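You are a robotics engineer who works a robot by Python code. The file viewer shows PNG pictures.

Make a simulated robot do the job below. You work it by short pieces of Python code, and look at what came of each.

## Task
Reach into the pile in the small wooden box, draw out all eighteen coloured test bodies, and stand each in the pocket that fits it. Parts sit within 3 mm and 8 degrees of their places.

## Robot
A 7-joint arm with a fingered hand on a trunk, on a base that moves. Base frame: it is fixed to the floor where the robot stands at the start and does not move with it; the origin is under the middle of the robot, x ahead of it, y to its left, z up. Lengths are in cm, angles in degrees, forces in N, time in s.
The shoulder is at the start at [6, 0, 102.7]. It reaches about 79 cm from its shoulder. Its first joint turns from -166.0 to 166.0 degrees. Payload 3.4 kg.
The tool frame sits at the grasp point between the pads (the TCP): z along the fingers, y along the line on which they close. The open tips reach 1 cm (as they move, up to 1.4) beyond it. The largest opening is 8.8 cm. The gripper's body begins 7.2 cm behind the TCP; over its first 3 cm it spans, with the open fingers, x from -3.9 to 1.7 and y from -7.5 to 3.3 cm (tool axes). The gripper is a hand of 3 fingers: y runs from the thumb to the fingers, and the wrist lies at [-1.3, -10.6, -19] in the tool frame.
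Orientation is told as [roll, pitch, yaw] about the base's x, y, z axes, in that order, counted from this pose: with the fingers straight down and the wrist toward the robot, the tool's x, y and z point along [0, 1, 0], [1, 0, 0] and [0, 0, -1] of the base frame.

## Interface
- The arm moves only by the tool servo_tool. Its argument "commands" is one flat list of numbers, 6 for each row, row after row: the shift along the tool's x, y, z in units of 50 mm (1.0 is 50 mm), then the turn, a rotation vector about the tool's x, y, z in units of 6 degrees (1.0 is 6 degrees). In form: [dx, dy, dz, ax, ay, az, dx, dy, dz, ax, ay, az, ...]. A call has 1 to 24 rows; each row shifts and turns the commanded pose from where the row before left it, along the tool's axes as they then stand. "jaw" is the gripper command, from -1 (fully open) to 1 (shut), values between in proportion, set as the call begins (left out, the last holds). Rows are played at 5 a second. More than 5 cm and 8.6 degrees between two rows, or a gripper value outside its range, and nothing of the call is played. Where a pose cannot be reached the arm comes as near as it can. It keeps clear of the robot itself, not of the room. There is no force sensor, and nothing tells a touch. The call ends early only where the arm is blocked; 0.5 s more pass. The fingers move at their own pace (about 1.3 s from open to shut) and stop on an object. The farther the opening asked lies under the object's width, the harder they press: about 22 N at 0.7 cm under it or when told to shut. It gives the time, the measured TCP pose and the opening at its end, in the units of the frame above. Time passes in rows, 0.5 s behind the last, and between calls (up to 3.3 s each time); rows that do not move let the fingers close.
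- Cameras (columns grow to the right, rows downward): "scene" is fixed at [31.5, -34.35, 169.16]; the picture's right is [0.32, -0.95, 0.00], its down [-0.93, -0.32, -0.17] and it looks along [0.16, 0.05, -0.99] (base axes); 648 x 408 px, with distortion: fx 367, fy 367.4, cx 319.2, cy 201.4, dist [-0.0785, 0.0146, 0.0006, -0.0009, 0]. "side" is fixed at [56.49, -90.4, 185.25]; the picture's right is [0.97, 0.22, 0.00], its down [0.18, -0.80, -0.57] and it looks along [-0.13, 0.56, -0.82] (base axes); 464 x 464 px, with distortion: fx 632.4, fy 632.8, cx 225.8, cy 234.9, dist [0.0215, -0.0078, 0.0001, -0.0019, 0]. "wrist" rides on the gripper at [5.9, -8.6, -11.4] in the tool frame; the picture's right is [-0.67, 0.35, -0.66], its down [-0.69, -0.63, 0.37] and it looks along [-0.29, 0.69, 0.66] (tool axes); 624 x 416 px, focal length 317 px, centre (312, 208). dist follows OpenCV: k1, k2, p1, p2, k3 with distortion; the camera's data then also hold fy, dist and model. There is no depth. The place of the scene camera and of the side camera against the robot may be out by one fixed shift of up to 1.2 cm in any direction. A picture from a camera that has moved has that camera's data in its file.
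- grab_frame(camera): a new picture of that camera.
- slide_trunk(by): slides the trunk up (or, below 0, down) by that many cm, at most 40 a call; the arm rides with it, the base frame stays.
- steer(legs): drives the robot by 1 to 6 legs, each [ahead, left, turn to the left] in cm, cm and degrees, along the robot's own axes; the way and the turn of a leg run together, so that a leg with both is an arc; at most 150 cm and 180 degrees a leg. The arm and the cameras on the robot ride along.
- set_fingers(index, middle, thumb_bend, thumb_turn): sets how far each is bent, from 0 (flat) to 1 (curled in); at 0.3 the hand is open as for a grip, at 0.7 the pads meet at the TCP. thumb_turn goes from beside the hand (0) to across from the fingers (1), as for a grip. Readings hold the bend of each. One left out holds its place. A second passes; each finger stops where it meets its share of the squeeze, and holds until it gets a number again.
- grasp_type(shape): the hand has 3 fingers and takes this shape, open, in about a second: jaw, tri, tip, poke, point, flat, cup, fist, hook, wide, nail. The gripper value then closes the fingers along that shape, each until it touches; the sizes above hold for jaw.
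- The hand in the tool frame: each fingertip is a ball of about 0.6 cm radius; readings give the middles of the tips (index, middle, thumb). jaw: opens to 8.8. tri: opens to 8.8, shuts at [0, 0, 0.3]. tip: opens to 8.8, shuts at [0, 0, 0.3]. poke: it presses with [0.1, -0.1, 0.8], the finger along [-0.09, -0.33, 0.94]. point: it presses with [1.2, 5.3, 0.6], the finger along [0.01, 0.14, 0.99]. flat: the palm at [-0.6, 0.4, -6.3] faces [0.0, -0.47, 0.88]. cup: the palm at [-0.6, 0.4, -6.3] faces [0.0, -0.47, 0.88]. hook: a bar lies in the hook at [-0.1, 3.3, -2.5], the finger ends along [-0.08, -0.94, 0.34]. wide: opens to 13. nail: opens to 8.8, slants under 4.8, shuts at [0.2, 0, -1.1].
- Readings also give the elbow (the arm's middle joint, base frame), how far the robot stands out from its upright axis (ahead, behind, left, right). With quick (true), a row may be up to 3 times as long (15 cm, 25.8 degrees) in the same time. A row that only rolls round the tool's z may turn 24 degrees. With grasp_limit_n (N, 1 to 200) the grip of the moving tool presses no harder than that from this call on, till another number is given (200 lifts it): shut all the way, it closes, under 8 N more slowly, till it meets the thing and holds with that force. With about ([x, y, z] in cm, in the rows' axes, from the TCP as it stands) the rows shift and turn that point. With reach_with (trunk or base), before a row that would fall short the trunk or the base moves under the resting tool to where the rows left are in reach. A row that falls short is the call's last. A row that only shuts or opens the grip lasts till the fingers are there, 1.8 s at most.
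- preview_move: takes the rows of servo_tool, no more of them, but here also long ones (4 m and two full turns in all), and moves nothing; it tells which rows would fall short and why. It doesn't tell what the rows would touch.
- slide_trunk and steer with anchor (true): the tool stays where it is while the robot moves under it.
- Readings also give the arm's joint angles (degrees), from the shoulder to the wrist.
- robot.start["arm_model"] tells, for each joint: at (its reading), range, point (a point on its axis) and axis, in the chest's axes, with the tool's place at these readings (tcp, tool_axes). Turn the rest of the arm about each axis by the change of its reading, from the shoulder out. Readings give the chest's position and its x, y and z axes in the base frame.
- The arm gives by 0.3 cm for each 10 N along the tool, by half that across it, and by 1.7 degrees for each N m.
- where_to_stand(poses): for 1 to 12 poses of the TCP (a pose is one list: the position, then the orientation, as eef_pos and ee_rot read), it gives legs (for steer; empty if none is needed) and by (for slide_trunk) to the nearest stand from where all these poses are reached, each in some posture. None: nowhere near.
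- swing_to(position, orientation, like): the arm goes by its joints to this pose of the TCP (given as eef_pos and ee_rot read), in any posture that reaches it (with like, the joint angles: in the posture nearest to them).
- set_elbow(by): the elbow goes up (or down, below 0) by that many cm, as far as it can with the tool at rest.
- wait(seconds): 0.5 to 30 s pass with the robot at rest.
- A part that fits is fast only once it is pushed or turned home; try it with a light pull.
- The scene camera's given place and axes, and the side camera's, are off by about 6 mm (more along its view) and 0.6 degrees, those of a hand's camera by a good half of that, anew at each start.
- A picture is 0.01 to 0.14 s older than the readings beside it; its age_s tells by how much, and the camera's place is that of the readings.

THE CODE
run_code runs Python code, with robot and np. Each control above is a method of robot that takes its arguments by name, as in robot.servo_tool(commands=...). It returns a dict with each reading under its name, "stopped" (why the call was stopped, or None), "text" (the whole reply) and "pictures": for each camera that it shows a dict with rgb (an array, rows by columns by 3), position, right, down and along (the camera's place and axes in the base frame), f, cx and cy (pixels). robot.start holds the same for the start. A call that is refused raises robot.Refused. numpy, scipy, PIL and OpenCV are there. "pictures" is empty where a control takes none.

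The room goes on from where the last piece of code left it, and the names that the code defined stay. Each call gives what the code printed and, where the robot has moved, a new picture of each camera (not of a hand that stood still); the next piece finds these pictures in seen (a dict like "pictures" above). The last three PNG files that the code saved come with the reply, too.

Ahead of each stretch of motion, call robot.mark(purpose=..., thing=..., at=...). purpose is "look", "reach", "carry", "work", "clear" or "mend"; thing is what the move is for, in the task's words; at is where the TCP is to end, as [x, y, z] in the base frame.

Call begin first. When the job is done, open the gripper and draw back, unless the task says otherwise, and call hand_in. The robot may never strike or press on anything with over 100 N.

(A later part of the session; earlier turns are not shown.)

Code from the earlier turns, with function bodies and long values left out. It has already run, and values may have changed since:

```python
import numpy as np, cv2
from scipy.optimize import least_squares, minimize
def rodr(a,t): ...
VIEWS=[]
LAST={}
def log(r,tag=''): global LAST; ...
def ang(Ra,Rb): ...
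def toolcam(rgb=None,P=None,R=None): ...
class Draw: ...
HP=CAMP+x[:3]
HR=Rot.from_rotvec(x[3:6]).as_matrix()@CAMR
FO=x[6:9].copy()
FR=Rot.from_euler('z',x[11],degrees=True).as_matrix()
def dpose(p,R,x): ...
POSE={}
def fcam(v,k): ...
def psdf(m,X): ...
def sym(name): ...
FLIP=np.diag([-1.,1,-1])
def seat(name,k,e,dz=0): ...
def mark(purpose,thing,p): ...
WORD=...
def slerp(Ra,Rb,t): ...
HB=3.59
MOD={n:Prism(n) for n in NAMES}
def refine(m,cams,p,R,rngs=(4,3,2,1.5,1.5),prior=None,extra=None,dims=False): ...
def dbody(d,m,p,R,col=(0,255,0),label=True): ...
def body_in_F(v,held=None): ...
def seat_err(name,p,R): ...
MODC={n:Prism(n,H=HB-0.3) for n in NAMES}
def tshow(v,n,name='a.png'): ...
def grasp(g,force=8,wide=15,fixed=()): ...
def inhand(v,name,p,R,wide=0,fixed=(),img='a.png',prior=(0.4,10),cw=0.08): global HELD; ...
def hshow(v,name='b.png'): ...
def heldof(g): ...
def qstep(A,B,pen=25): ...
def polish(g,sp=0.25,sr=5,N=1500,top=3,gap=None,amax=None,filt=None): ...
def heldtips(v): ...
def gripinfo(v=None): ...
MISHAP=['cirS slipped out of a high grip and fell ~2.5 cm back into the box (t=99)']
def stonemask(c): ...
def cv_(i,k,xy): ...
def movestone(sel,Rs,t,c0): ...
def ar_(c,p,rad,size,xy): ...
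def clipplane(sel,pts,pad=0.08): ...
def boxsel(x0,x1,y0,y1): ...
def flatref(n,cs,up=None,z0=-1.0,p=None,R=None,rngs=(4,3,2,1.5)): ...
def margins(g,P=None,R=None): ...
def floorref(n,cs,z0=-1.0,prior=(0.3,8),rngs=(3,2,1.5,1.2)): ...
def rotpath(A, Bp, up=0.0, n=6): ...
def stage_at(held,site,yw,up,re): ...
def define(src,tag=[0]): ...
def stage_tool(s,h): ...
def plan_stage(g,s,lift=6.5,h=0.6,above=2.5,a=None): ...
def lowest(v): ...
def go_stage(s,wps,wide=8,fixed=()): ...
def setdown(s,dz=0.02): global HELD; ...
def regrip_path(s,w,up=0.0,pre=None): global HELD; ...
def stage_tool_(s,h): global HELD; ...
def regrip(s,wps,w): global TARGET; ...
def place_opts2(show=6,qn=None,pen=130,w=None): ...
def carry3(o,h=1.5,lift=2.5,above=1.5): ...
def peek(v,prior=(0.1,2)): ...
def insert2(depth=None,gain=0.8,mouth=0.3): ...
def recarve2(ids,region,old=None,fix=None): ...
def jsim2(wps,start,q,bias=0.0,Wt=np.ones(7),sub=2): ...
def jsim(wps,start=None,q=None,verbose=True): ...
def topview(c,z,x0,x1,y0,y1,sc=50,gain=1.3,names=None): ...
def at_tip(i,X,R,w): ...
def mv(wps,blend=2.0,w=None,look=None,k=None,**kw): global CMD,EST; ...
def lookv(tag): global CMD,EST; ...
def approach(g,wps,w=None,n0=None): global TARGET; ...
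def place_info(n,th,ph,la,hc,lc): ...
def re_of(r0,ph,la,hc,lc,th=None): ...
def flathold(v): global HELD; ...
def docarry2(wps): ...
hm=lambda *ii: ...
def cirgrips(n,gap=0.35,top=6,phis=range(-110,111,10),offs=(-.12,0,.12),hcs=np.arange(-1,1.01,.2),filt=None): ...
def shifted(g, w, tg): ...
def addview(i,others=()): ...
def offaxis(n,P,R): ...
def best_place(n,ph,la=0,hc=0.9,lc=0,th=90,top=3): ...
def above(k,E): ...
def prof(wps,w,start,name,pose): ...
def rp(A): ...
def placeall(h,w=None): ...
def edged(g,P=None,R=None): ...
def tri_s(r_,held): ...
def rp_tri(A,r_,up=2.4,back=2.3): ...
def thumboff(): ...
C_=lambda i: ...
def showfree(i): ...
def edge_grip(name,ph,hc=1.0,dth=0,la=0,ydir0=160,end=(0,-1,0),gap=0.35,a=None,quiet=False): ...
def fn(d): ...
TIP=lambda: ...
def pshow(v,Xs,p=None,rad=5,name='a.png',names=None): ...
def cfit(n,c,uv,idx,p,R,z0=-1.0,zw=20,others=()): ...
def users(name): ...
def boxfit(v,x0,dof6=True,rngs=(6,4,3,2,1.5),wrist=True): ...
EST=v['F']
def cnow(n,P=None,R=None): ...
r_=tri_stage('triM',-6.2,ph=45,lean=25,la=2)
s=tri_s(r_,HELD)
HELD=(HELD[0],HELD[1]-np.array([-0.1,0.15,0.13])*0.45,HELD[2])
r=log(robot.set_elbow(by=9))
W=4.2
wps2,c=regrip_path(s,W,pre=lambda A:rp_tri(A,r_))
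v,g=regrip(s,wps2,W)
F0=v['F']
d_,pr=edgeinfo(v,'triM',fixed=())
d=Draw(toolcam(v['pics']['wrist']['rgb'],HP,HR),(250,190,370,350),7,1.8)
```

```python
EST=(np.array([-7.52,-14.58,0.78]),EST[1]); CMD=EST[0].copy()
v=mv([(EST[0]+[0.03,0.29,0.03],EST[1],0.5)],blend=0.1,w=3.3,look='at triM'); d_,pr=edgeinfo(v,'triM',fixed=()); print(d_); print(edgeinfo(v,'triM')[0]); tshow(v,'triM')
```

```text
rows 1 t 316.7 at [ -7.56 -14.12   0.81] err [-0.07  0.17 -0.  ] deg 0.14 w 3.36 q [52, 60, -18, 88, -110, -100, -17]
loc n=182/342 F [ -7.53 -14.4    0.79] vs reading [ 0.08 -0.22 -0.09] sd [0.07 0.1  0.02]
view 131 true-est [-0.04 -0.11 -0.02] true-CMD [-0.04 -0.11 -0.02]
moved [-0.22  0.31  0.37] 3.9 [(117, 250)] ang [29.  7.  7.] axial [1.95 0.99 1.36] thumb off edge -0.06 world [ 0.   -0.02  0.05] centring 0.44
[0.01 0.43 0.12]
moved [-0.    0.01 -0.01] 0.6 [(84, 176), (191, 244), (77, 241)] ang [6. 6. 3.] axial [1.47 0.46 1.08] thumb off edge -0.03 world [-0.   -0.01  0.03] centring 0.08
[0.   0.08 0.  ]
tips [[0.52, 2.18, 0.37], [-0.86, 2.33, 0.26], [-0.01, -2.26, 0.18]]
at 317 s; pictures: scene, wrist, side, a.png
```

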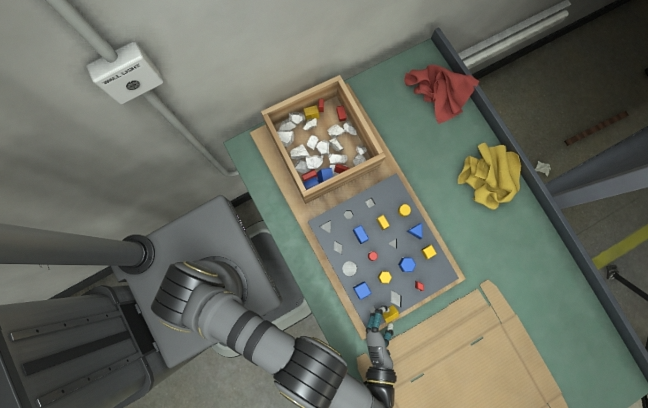

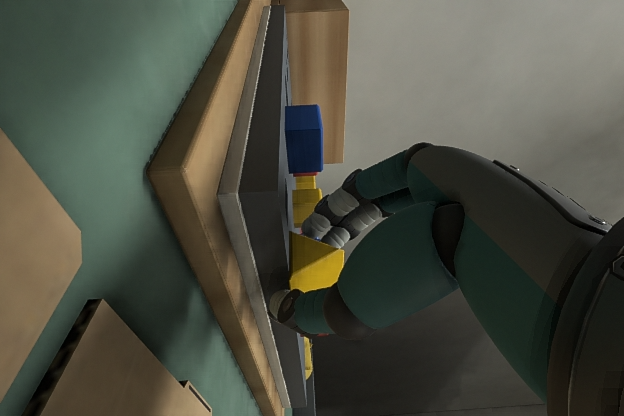

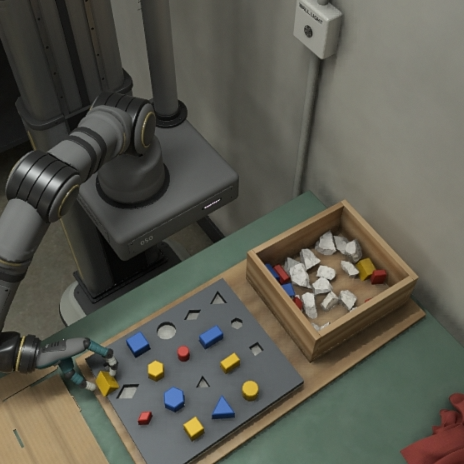

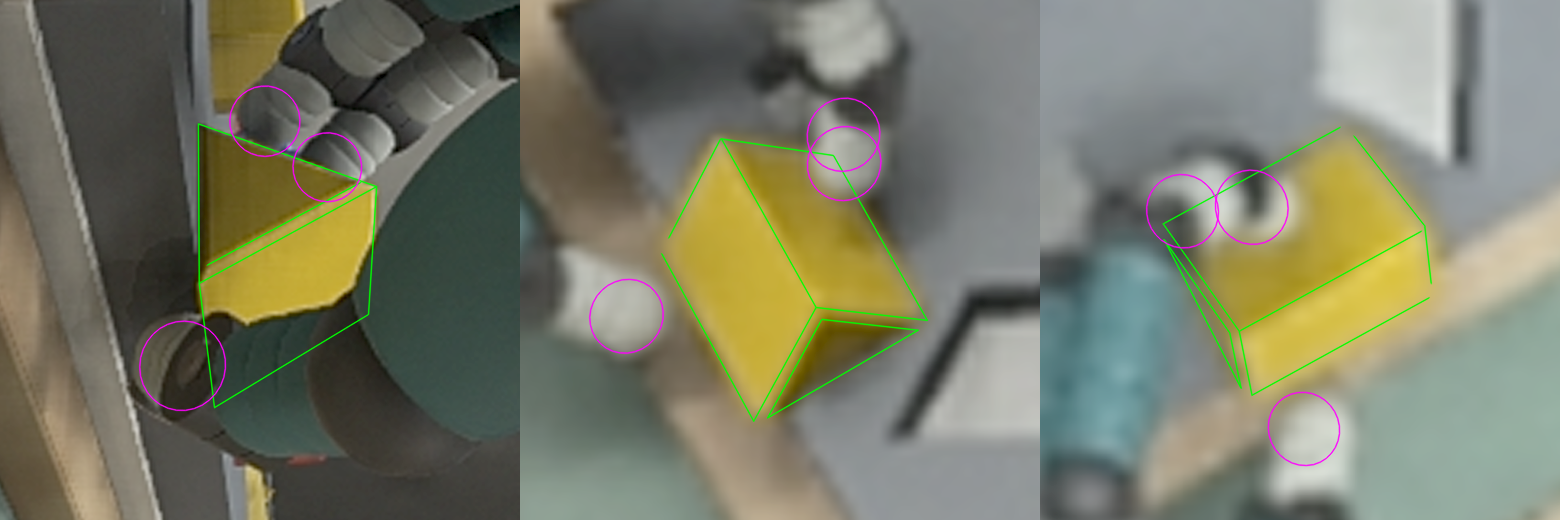

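```python
g['T']=POSE['triM'][1] if ang(POSE['triM'][1],g['T'])<20 else g['T']
v=grasp(g,force=5,wide=6,fixed=('side','scene')); thumboff(); hshow(v); O=place_opts2(w=LAST['width']+0.9)
```

```text
grip t 318.1 w 2.3 [[0.46, 1.64, 0.43], [-0.94, 1.72, 0.35], [0.02, -1.8, 0.29]] [0.59, 0.6, 0.59, 1.0]
loc n=199/357 F [ -7.55 -14.38   0.79] vs reading [ 0.07 -0.21 -0.09] sd [0.07 0.08 0.01]
view 132 true-est [-0.03  0.02  0.  ] true-CMD [-0.06 -0.09 -0.02]
inhand [-0.87  0.47  1.01] shift [0.03 0.02 0.04] rot [3.91 1.21 1.97] [(79, 250), (164, 241), (93, 241)] gaps [-0.12  0.04 -0.04]
tips in body [[-0.59, 1.36, 1.58], [0.41, 1.51, 0.62], [0.12, -2.31, 0.99]] axis in tool [ 0.7   0.08 -0.71] tips [[0.46, 1.64, 0.43], [-0.94, 1.72, 0.35], [0.02, -1.8, 0.29]]
lateral of tips from the bisector [-0.63  0.41  0.06] axial [1.43 0.52 0.95] thumb beyond edge 0.56
k 0 cost 145 clr 1.64 (far 3.8 bodies 3.8) ydir 95 tilt 45 turn 92 [8, 55, -7, 86, -149, -95, 71]
depth -1.22
at 318 s; pictures: scene, wrist, side, a.png, b.png
```

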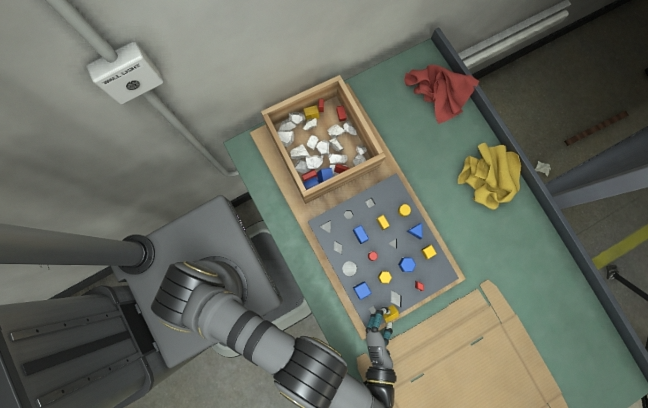

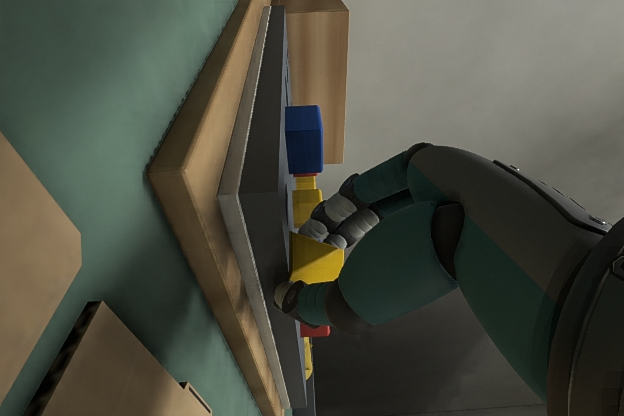

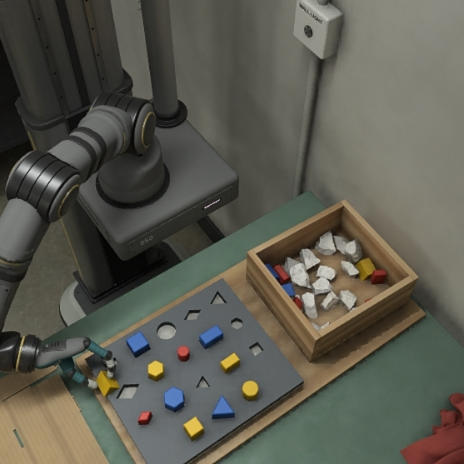

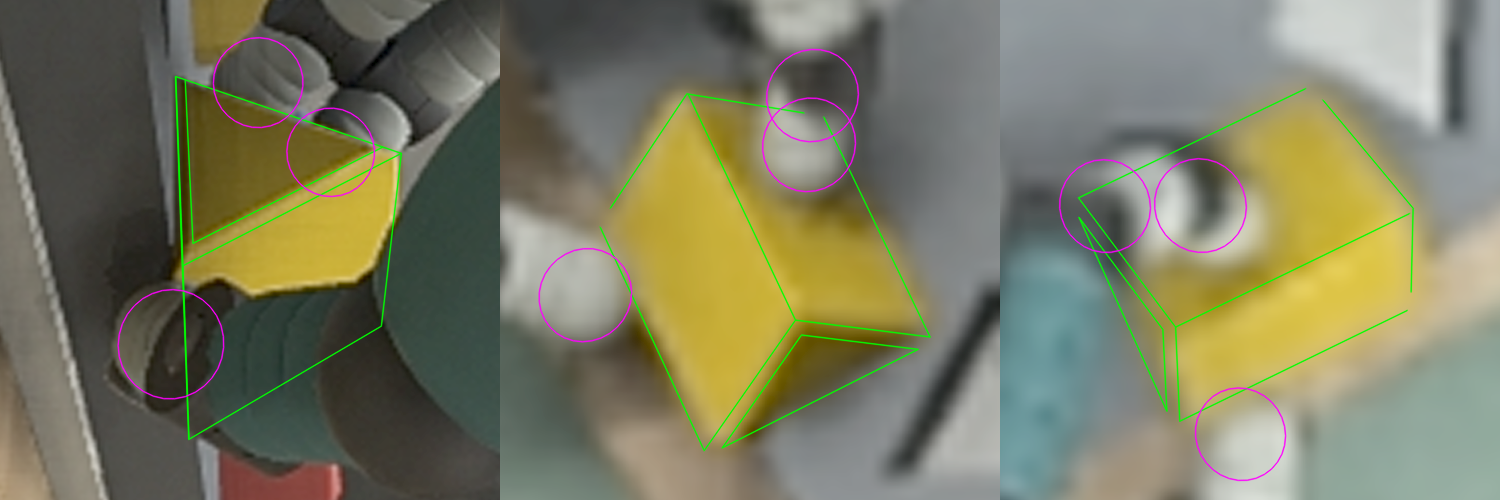

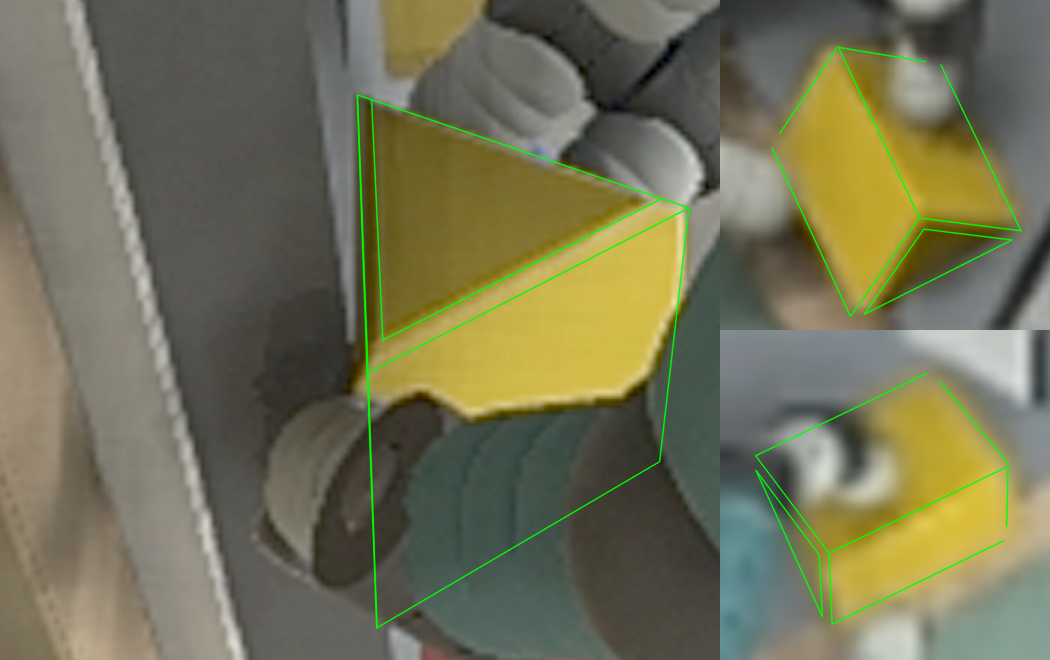

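```python
H1=HELD; flatref('triM',[v['cam'],fcam(v,'side'),fcam(v,'scene')],z0=0.0,rngs=(2,1.5,1.2))
p,R=POSE['triM']; R=min([R@F@Sy for F in(np.eye(3),FLIP) for Sy in sym('triM')],key=lambda A:ang(A,EST[1]@H1[2])); HELD=('triM',EST[1].T@(p-EST[0]),EST[1].T@R); print(HELD[1]-H1[1],ang(HELD[2],H1[2])); p_,R_,md=peek(v); thumboff(); hshow(v)
O=place_opts2(w=LAST['width']+0.9); wps=carry3(O[0])
```

```text
triM [ -6.23 -13.93   0.9 ] moved [-0.01  0.04 -0.01] axis [-1.    0.06  0.  ] [(36, 176), (181, 244), (81, 241)]
[ 0.    0.02 -0.02] 3.7335583252173934
peek shift [-0.05  0.04  0.09] rot [3.27 2.16 1.91] [(90, 250)] median px 0.28
lateral of tips from the bisector [-0.63  0.37  0.14] axial [1.38 0.42 1.05] thumb beyond edge 0.53
k 0 cost 154 clr 1.52 (far 3.8 bodies 3.8) ydir 96 tilt 47 turn 95 [6, 56, -8, 85, -150, -96, 74]
depth -1.22
transit up,d4,pw (8, 10, 0.7) clear 1.7 len 24 zmax 6.5
{'static': '0.25@0/85 s2', 'bodies': '1.63@22/85 s2', 'stones': '10.10@84/85 s17', 'held': [1.1, 2.7, 2.0, 2.0, 1.7, 2.8, 2.3, 2.9, 3.5, 3.4, 3.2, 3.0, 2.9, 2.9, 2.9, 2.5, 1.5]}
jsim step 6 travel [59, 22, 12, 23, 32, 6, 86] end [-5, 54, -23, 86, -142, -102, 68] margin 12 |q6|min 100 arm clr 2.0 elbow [-16.  12.  36.]
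every row is in reach
rows 17
at 318 s; pictures: scene, wrist, side, b.png
```

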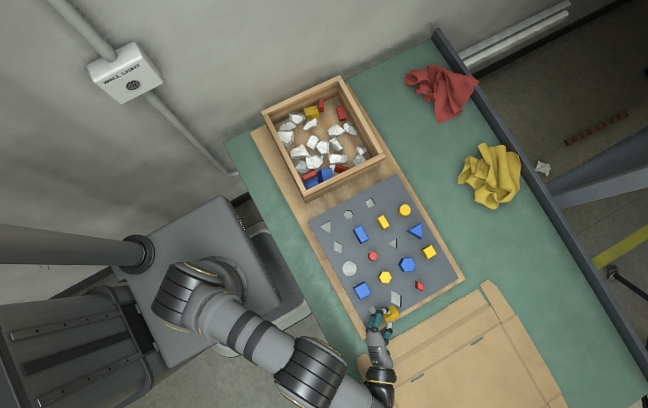

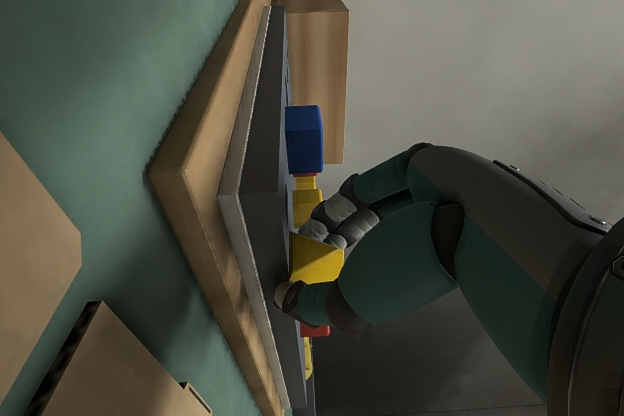

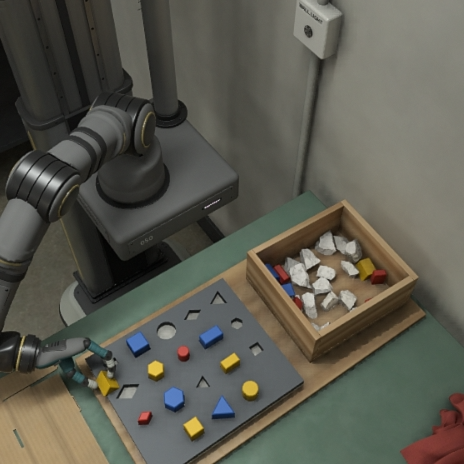

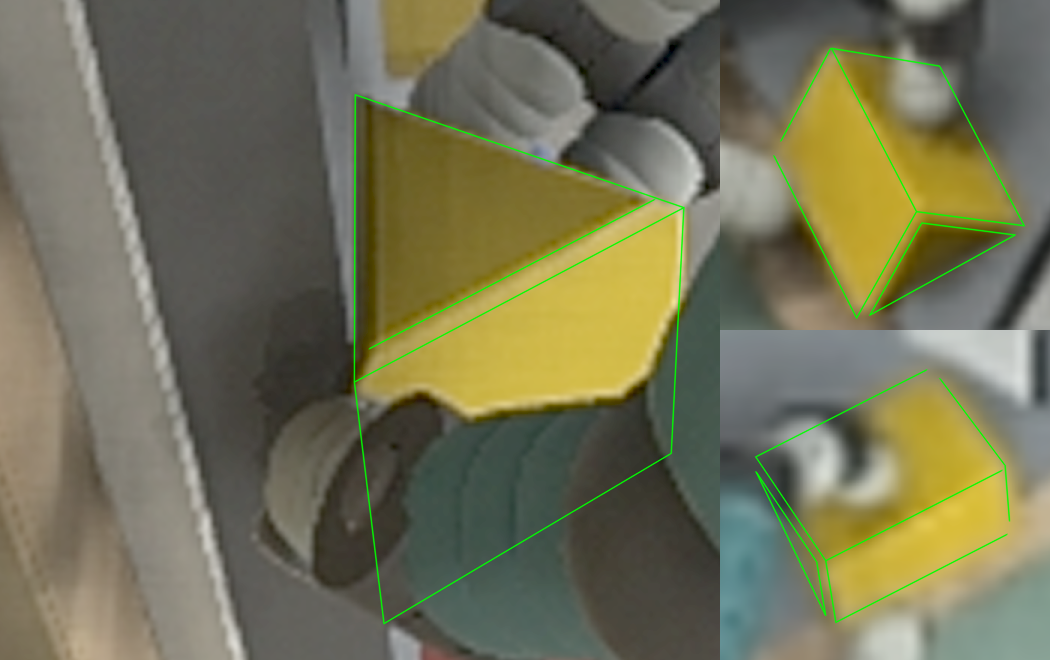

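```python
v=docarry2(wps)
```

```text
rows 17 t 322.2 at [-9.08 11.42  4.51] err [ 0.09  0.29 -0.08] deg 0.33 w 2.12 q [-4, 53, -21, 86, -143, -101, 70]
loc n=273/309 F [-9.07 11.33  4.56] vs reading [ 0.07 -0.04  0.03] sd [0.01 0.02 0.03]
view 133 true-est [ 0.1   0.2  -0.03] true-CMD [ 0.07  0.17 -0.03]
peek shift [-0.02 -0.06  0.1 ] rot [-2.72  0.08  1.22] [(105, 176)] median px 0.70
triM foot off [0.1  0.19] foot z 1.47 tilt 0.2 yaw 0.2
at 322 s; pictures: scene, wrist, side, b.png
```

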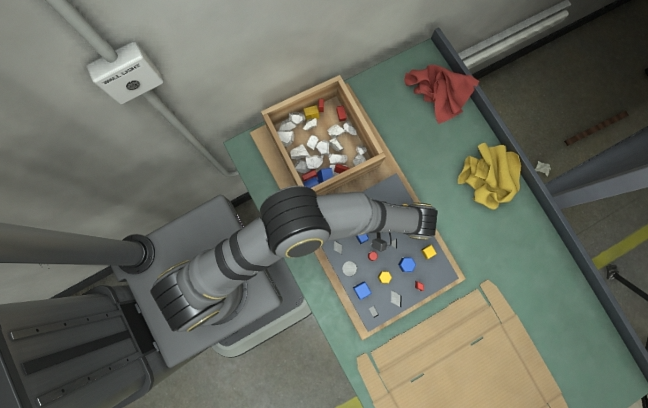

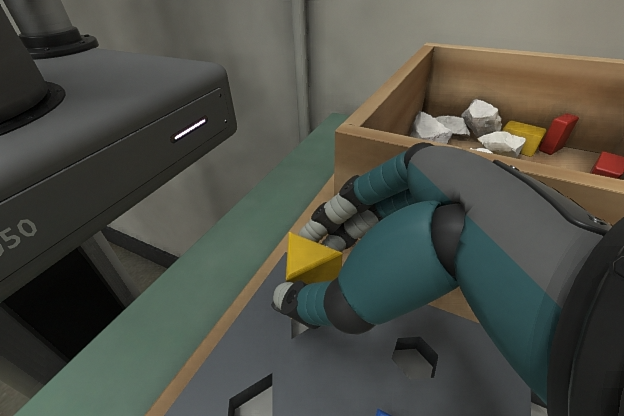

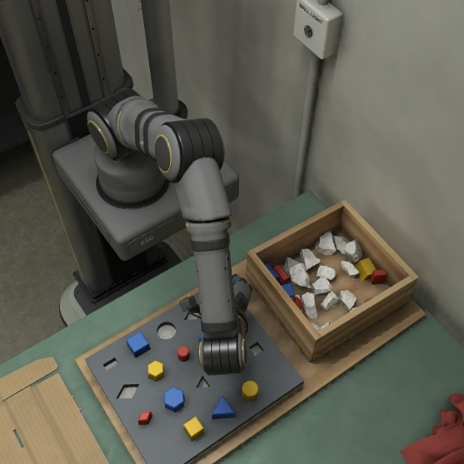

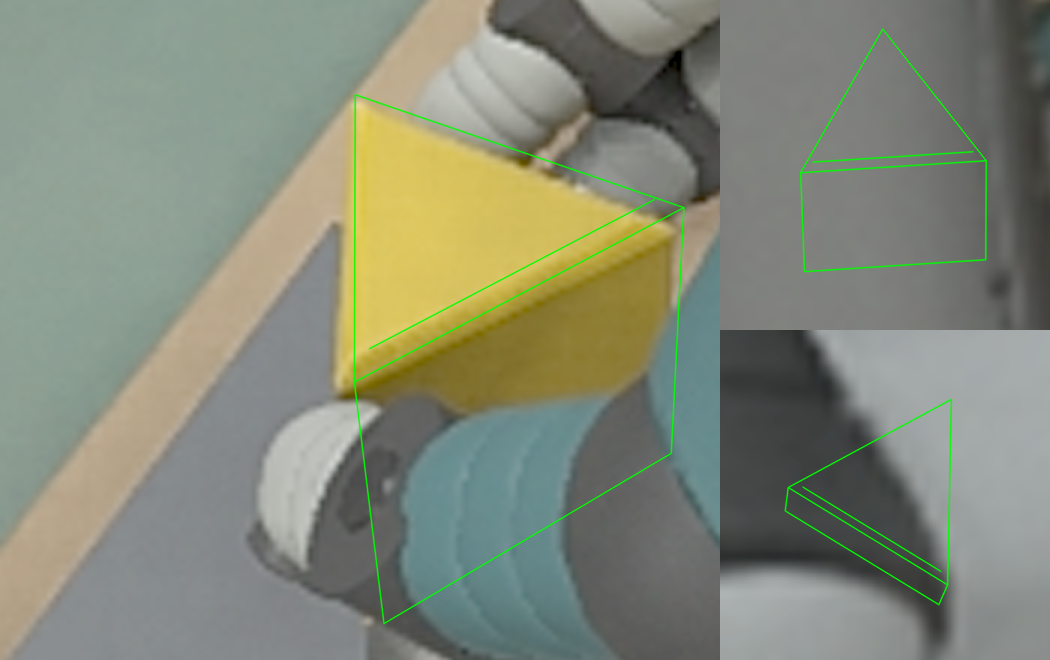

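```python
H0=HELD; print(LAST['fingertips'],VIEWS[132]['tips'].tolist())
for wide in (0,8):
    inhand(v,*H0,wide=wide,cw=0.1,prior=(0.3,8),img=None); thumboff(); seat_err('triM',*body_in_F(v))
hshow(v)
d=Draw(toolcam(v['pics']['wrist']['rgb'],HP,HR),(275,220,355,295),13,1.5); d.save('a.png')
```

```text
[[0.47, 1.69, 0.35], [-0.94, 1.6, 0.3], [0.02, -1.9, 0.24]] [[0.46, 1.64, 0.43], [-0.94, 1.72, 0.35], [0.02, -1.8, 0.29]]
inhand [-0.89  0.42  1.08] shift [-0.02 -0.07  0.1 ] rot [-2.79  0.1   1.15] [(105, 176)] gaps [-0.04  0.13  0.01]
lateral of tips from the bisector [-0.6   0.41  0.34] axial [1.5  0.52 1.21] thumb beyond edge 0.52
triM foot off [0.04 0.15] foot z 1.39 tilt 0.9 yaw 3.1
inhand [-0.83  0.32  1.13] shift [ 0.04 -0.16  0.15] rot [4.57 5.76 2.9 ] [(143, 247)] gaps [-0.09  0.12 -0.03]
lateral of tips from the bisector [-0.58  0.52  0.15] axial [1.6  0.71 0.95] thumb beyond edge 0.57
triM foot off [-0.18 -0.16] foot z 1.41 tilt 7.9 yaw 1.5
at 322 s; pictures: b.png, a.png
```

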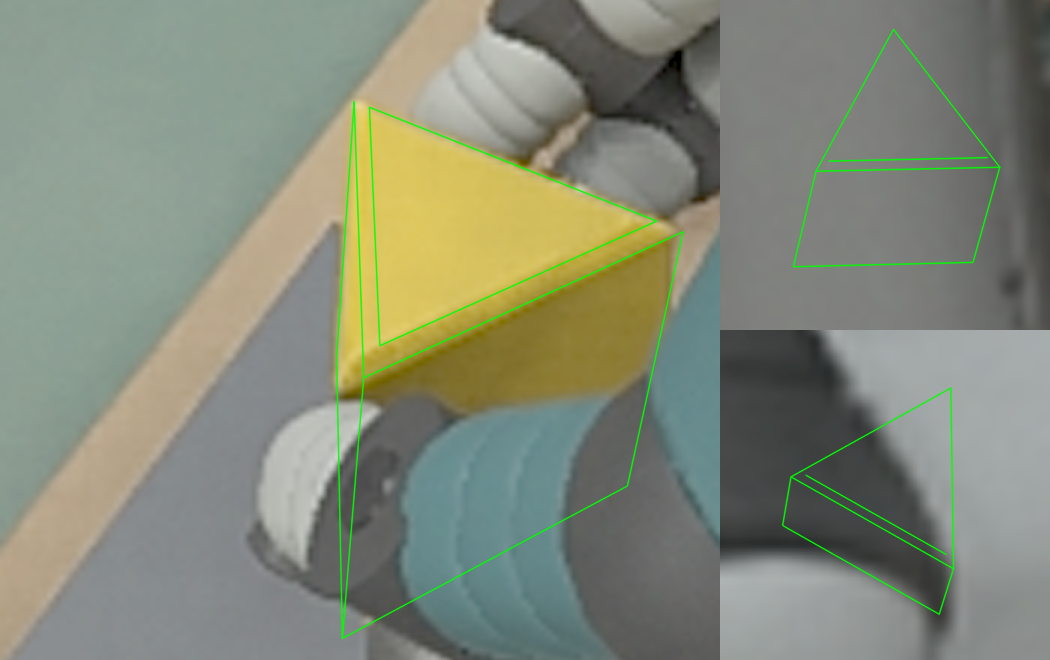

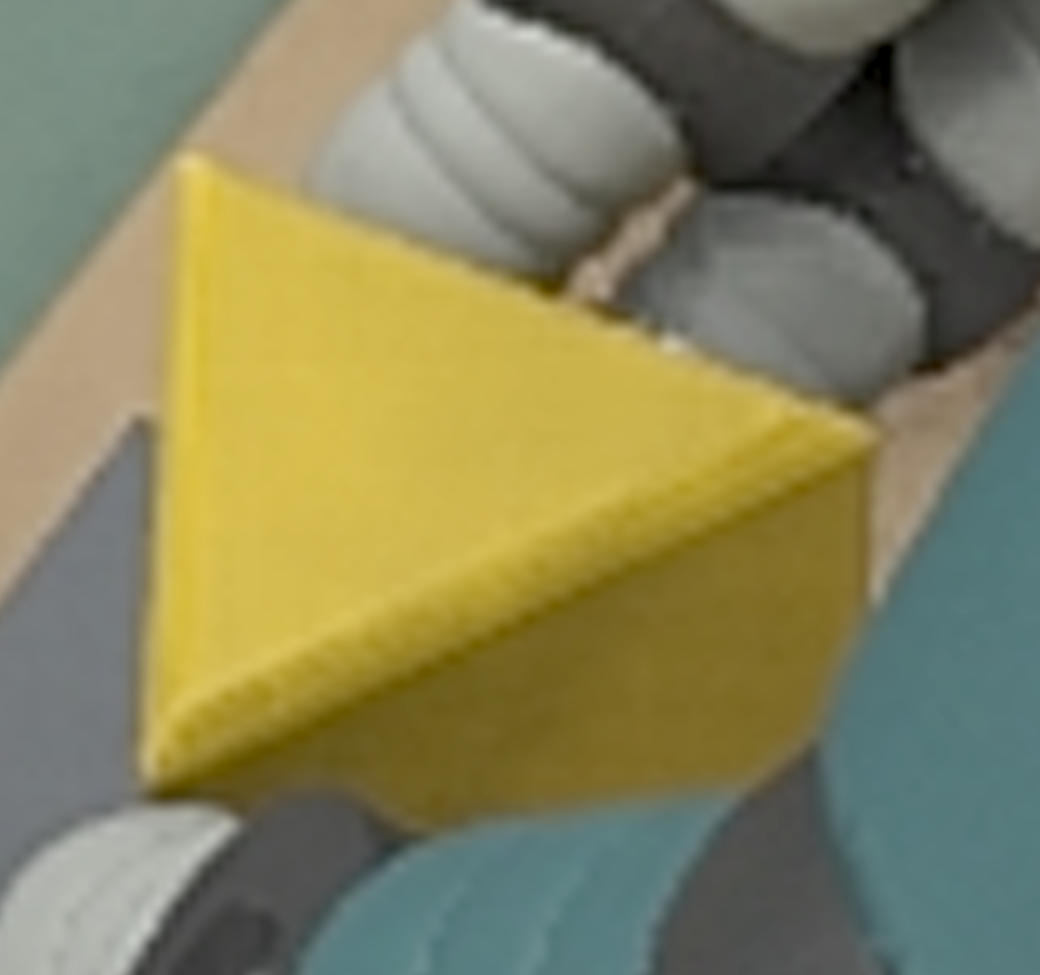

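```python
ct=toolcam(v['pics']['wrist']['rgb'],HP,HR)
def topfit(v,H,uv,line=None,pr=(0.3,4),cw=0.12):
    n,p0,Rr=H; m=MODC[n]; T=heldtips(v); ct=toolcam(v['pics']['wrist']['rgb'],HP,HR); U=ct.proj(m.V@Rr.T+p0); e=-np.sign(Rr[2,2]); top=np.nonzero(m.V[:,2]*e>0)[0]; j=top[np.linalg.norm(U[top][None]-uv[:,None],axis=-1).argmin(1)]
    def res(x):
        pp,RR=dpose(p0,Rr,x); V=m.V@RR.T+pp; o=[(ct.proj(V[j])-uv).ravel()/0.4]; dd=psdf(MOD[n],(T-pp)@RR)-0.58; o.append([(dd[2]-dd[:2].min())/cw,(dd[0]-dd[1])/0.15])
        if line is not None:
            k,L=line; a,b=ct.proj(V[[j[k],(j[k]+m.n)%(2*m.n)]]); t=(b-a)/np.linalg.norm(b-a); c_=(L-a)@np.array([t[1],-t[0]]); o.append([(c_[1]-c_[0])/0.3])
        return np.concatenate(o+[x[:3]/pr[0],np.degrees(x[3:])/pr[1]])
    o=least_squares(res,np.zeros(6)); pp,RR=dpose(p0,Rr,o.x); print(o.x[:3],np.degrees(o.x[3:]),o.fun[:-6].round(1),'sd',np.sqrt(np.diag(np.linalg.inv(o.jac.T@o.jac)))*[1,1,1,57,57,57]); return (n,pp,RR)
cv=lambda a: np.array(a)/13+[275,220]-0.5
HELD=topfit(v,H0,cv([(178,146),(884,436),(140,790)]),(1,cv([(872,455),(868,600)]))); thumboff(); seat_err('triM',*body_in_F(v)); HA=HELD
d=Draw(ct,(275,220,355,295),13,1.5); dbody(d,MOD['triM'],*HELD[1:],label=False); d.save('a.png')
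p_,R_,_=peek(v,prior=(0.1,2)); HELD=('triM',p_,R_); seat_err('triM',*body_in_F(v)); d=Draw(ct,(275,220,355,295),13,1.5); dbody(d,MOD['triM'],*HELD[1:],label=False); d.save('b.png')
```

```text
[ 0.05 -0.1   0.02] [-2.93  0.81  0.96] [ 0.8  0.4 -0.6 -0.9 -0.2  0.4 -0.3 -1.1  1.3] sd [0.03 0.06 0.06 0.74 0.68 0.58]
lateral of tips from the bisector [-0.63  0.39  0.31] axial [1.39 0.42 1.12] thumb beyond edge 0.48
triM foot off [0.03 0.12] foot z 1.49 tilt 1.5 yaw 3.0
peek shift [-0.07  0.03  0.07] rot [ 0.26 -0.6   0.33] [(105, 176)] median px 0.25
triM foot off [0.04 0.14] foot z 1.39 tilt 0.8 yaw 3.1
at 322 s; pictures: a.png, b.png
```

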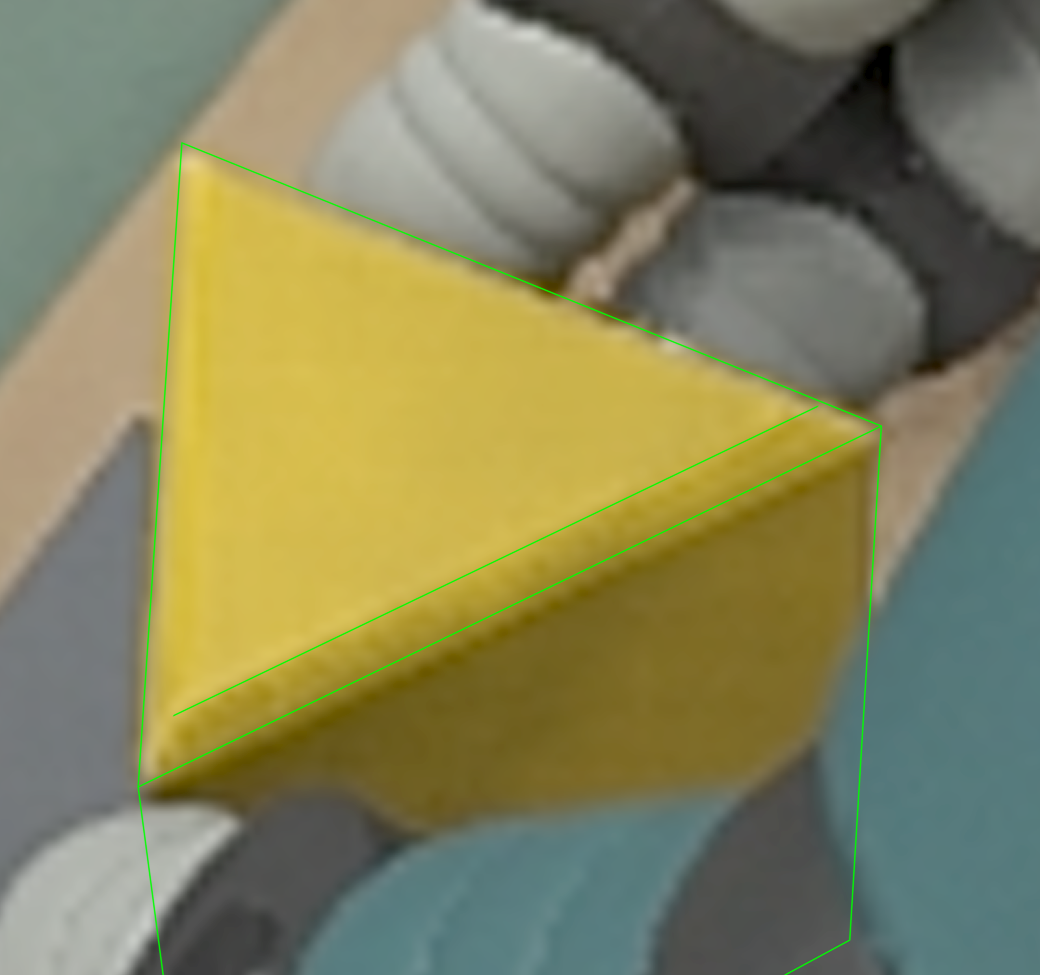

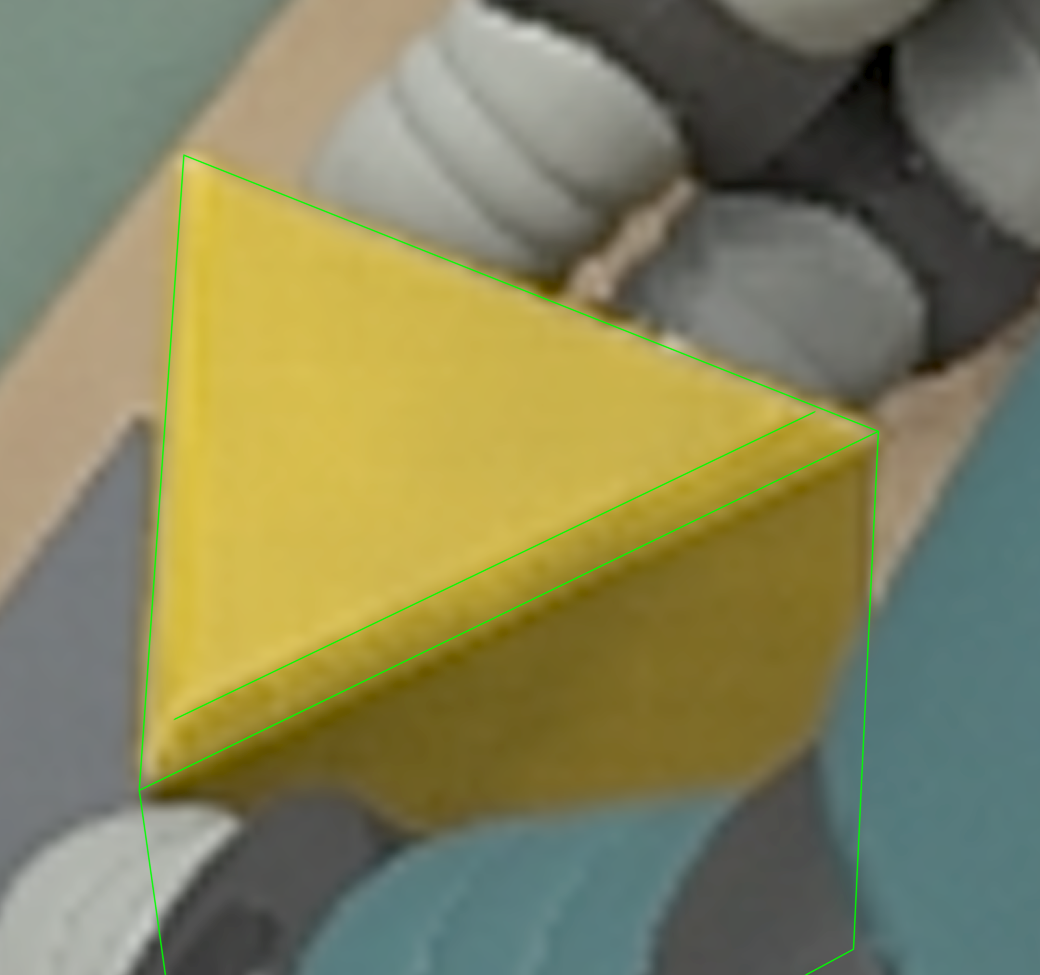

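```python
HELD=('triM',(HELD[1]+HA[1])/2,slerp(HELD[2],HA[2],0.4)); v=insert2()
```

```text
corr [-0.05 -0.07 -1.13] 3.2 deg
rows 3 t 323.1 at [-9.13 11.19  3.45] err [-0.01 -0.06  0.02] deg 0.13 w 2.12 q [-5, 55, -21, 86, -144, -100, 68]
loc n=252/300 F [-9.2  11.15  3.48] vs reading [ 0.01 -0.05 -0.05] sd [0.01 0.02 0.02]
view 134 true-est [-0.08 -0.1   0.06] true-CMD [-0.02  0.03  0.03]
peek shift [-0.01 -0.02  0.  ] rot [ 0.17 -0.08  0.1 ] [(104, 176)] median px 0.19
triM foot off [-0.09 -0.1 ] foot z 0.36 tilt 0.1 yaw 0.2
{'static': '0.51@24/25 s1', 'bodies': '3.80@0/25 s68', 'stones': '8.55@24/25 s15', 'held': [0.2, -0.0, -0.4, -0.9, -1.2]}
rows 5 t 324.8 at [-9.02 11.48  1.77] err [ 0.1   0.23 -0.14] deg 0.50 w 0.37 q [-5, 58, -20, 84, -144, -99, 68]
loc n=221/256 F [-9.05 11.34  1.75] vs reading [ 0.04 -0.09 -0.04] sd [0.01 0.01 0.02]
view 135 true-est [ 0.07  0.09 -0.15] true-CMD [ 0.05  0.12 -0.13]
peek shift [ 0.02  0.04 -0.01] rot [ 0.81 -0.62  0.32] [(8, 176)] median px 0.98
triM foot off [0.07 0.09] foot z -1.37 tilt 0.0 yaw 0.4
at 325 s; pictures: scene, wrist, side, b.png
```

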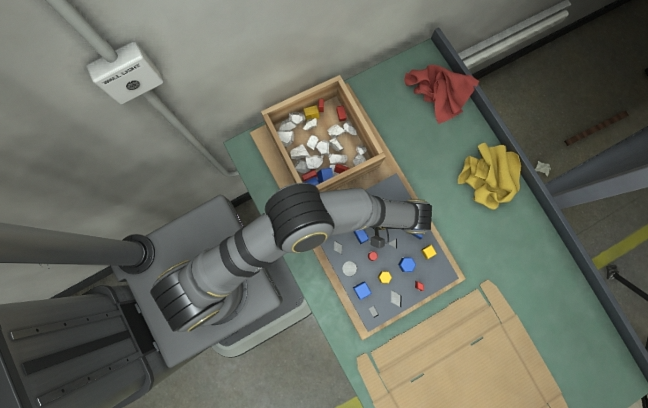

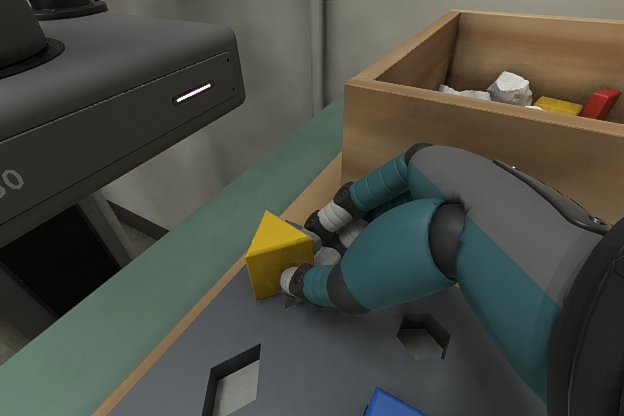

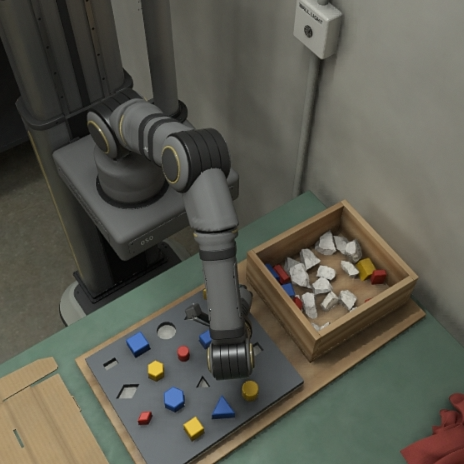

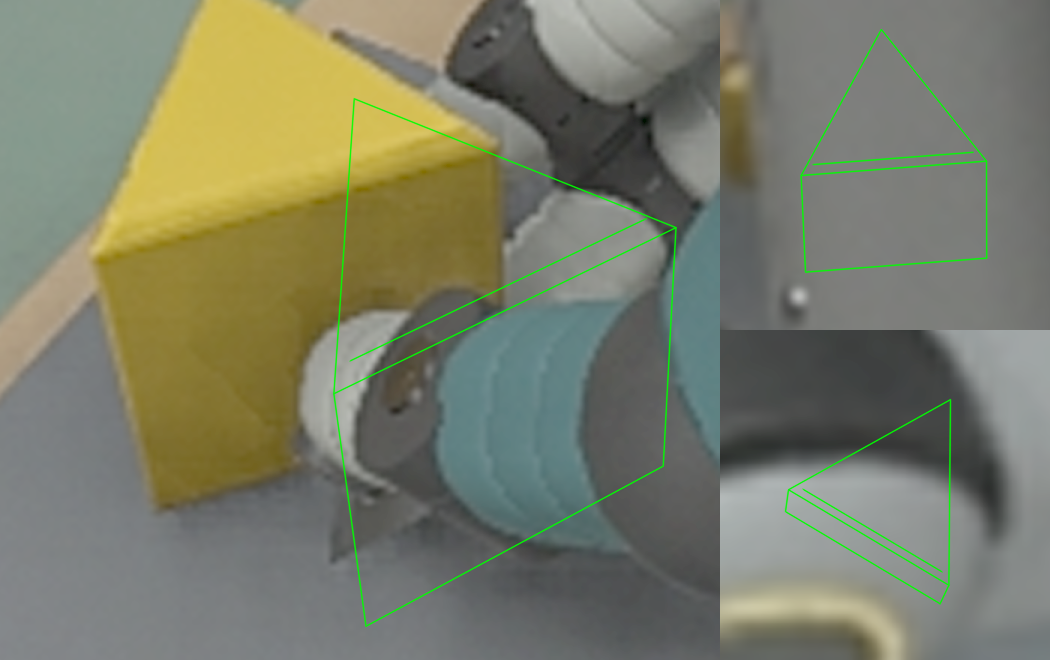

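```python
MISHAP.append('triM slid out of the edge grip at the pocket mouth and stood upright on the plate beside the pocket')
Hlast=HELD; pb,Rb=body_in_F(v); HELD=None
def standfit(n,c,uv,vid,p,yaw):
    m=MODC[n]
    def pose(x): return np.array([x[0],x[1],HB/2]),rodr([0,0,1],x[2])
    def res(x): pp,RR=pose(x); V=m.V@RR.T+pp; U=c.proj(V); return np.concatenate([(lambda D:D[np.linalg.norm(D,axis=1).argmin()])(U[(m.V[:,2]>0)==bool(t)]-u) for u,t in zip(uv,vid)])
    o=min([least_squares(res,[p[0],p[1],np.radians(a)]) for a in yaw],key=lambda o:o.cost); print(o.x[:2],np.degrees(o.x[2]),o.fun.round(1)); return pose(o.x)
uv=np.array([(90,258),(500,146),(156,512)])/6+[230,215]-0.5
POSE['triM']=standfit('triM',v['cam'],uv,[1,1,0],(-10.5,11.5),range(0,120,15))
p,R,sc=refine(MOD['triM'],[v['cam']],*POSE['triM'],rngs=(3,2,1.5,1.2),prior=(0.2,5)); print(p,R[:,2],sc); print(MODC['triM'].V@R.T+p); print(seat('triM',0,1)[0]+MODC['triM'].V@seat('triM',0,1)[1].T)
d=Draw(v['cam'],(220,190,380,330),7,1.4); dbody(d,MOD['triM'],p,R,label=False); dbody(d,MOD['triM'],*seat('triM',0,1),label=False) if False else None
for t in v['tips']: d.ball(EST[0]+EST[1]@t,0.58)
d.save('a.png'); print([EST[0]+EST[1]@t for t in v['tips']])
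d=Draw(fcam(v,'side'),(180,265,250,325),14,1.3); dbody(d,MOD['triM'],p,R,label=False); d.save('b.png')
```

```text
[-10.46  11.07] -11.109216624948177 [-0.  -0.3 -0.   0.   0.1  0.3]
[-10.41  11.02   1.86] [ 0.   -0.01  1.  ] [(115, 176)]
[[ -8.72  11.59   3.51]
 [-11.76  12.17   3.52]
 [-10.75   9.24   3.48]
 [ -8.72  11.63   0.22]
 [-11.77  12.22   0.23]
 [-10.75   9.29   0.19]]
[[ -7.78  12.53   2.16]
 [-10.88  12.53   2.16]
 [ -9.33   9.85   2.16]
 [ -7.78  12.53  -1.13]
 [-10.88  12.53  -1.13]
 [ -9.33   9.85  -1.13]]
[array([-9.84, 12.26,  1.79]), array([-8.8 , 12.01,  0.83]), array([-9.04, 10.2 ,  1.56])]
at 325 s; pictures: a.png, b.png
```

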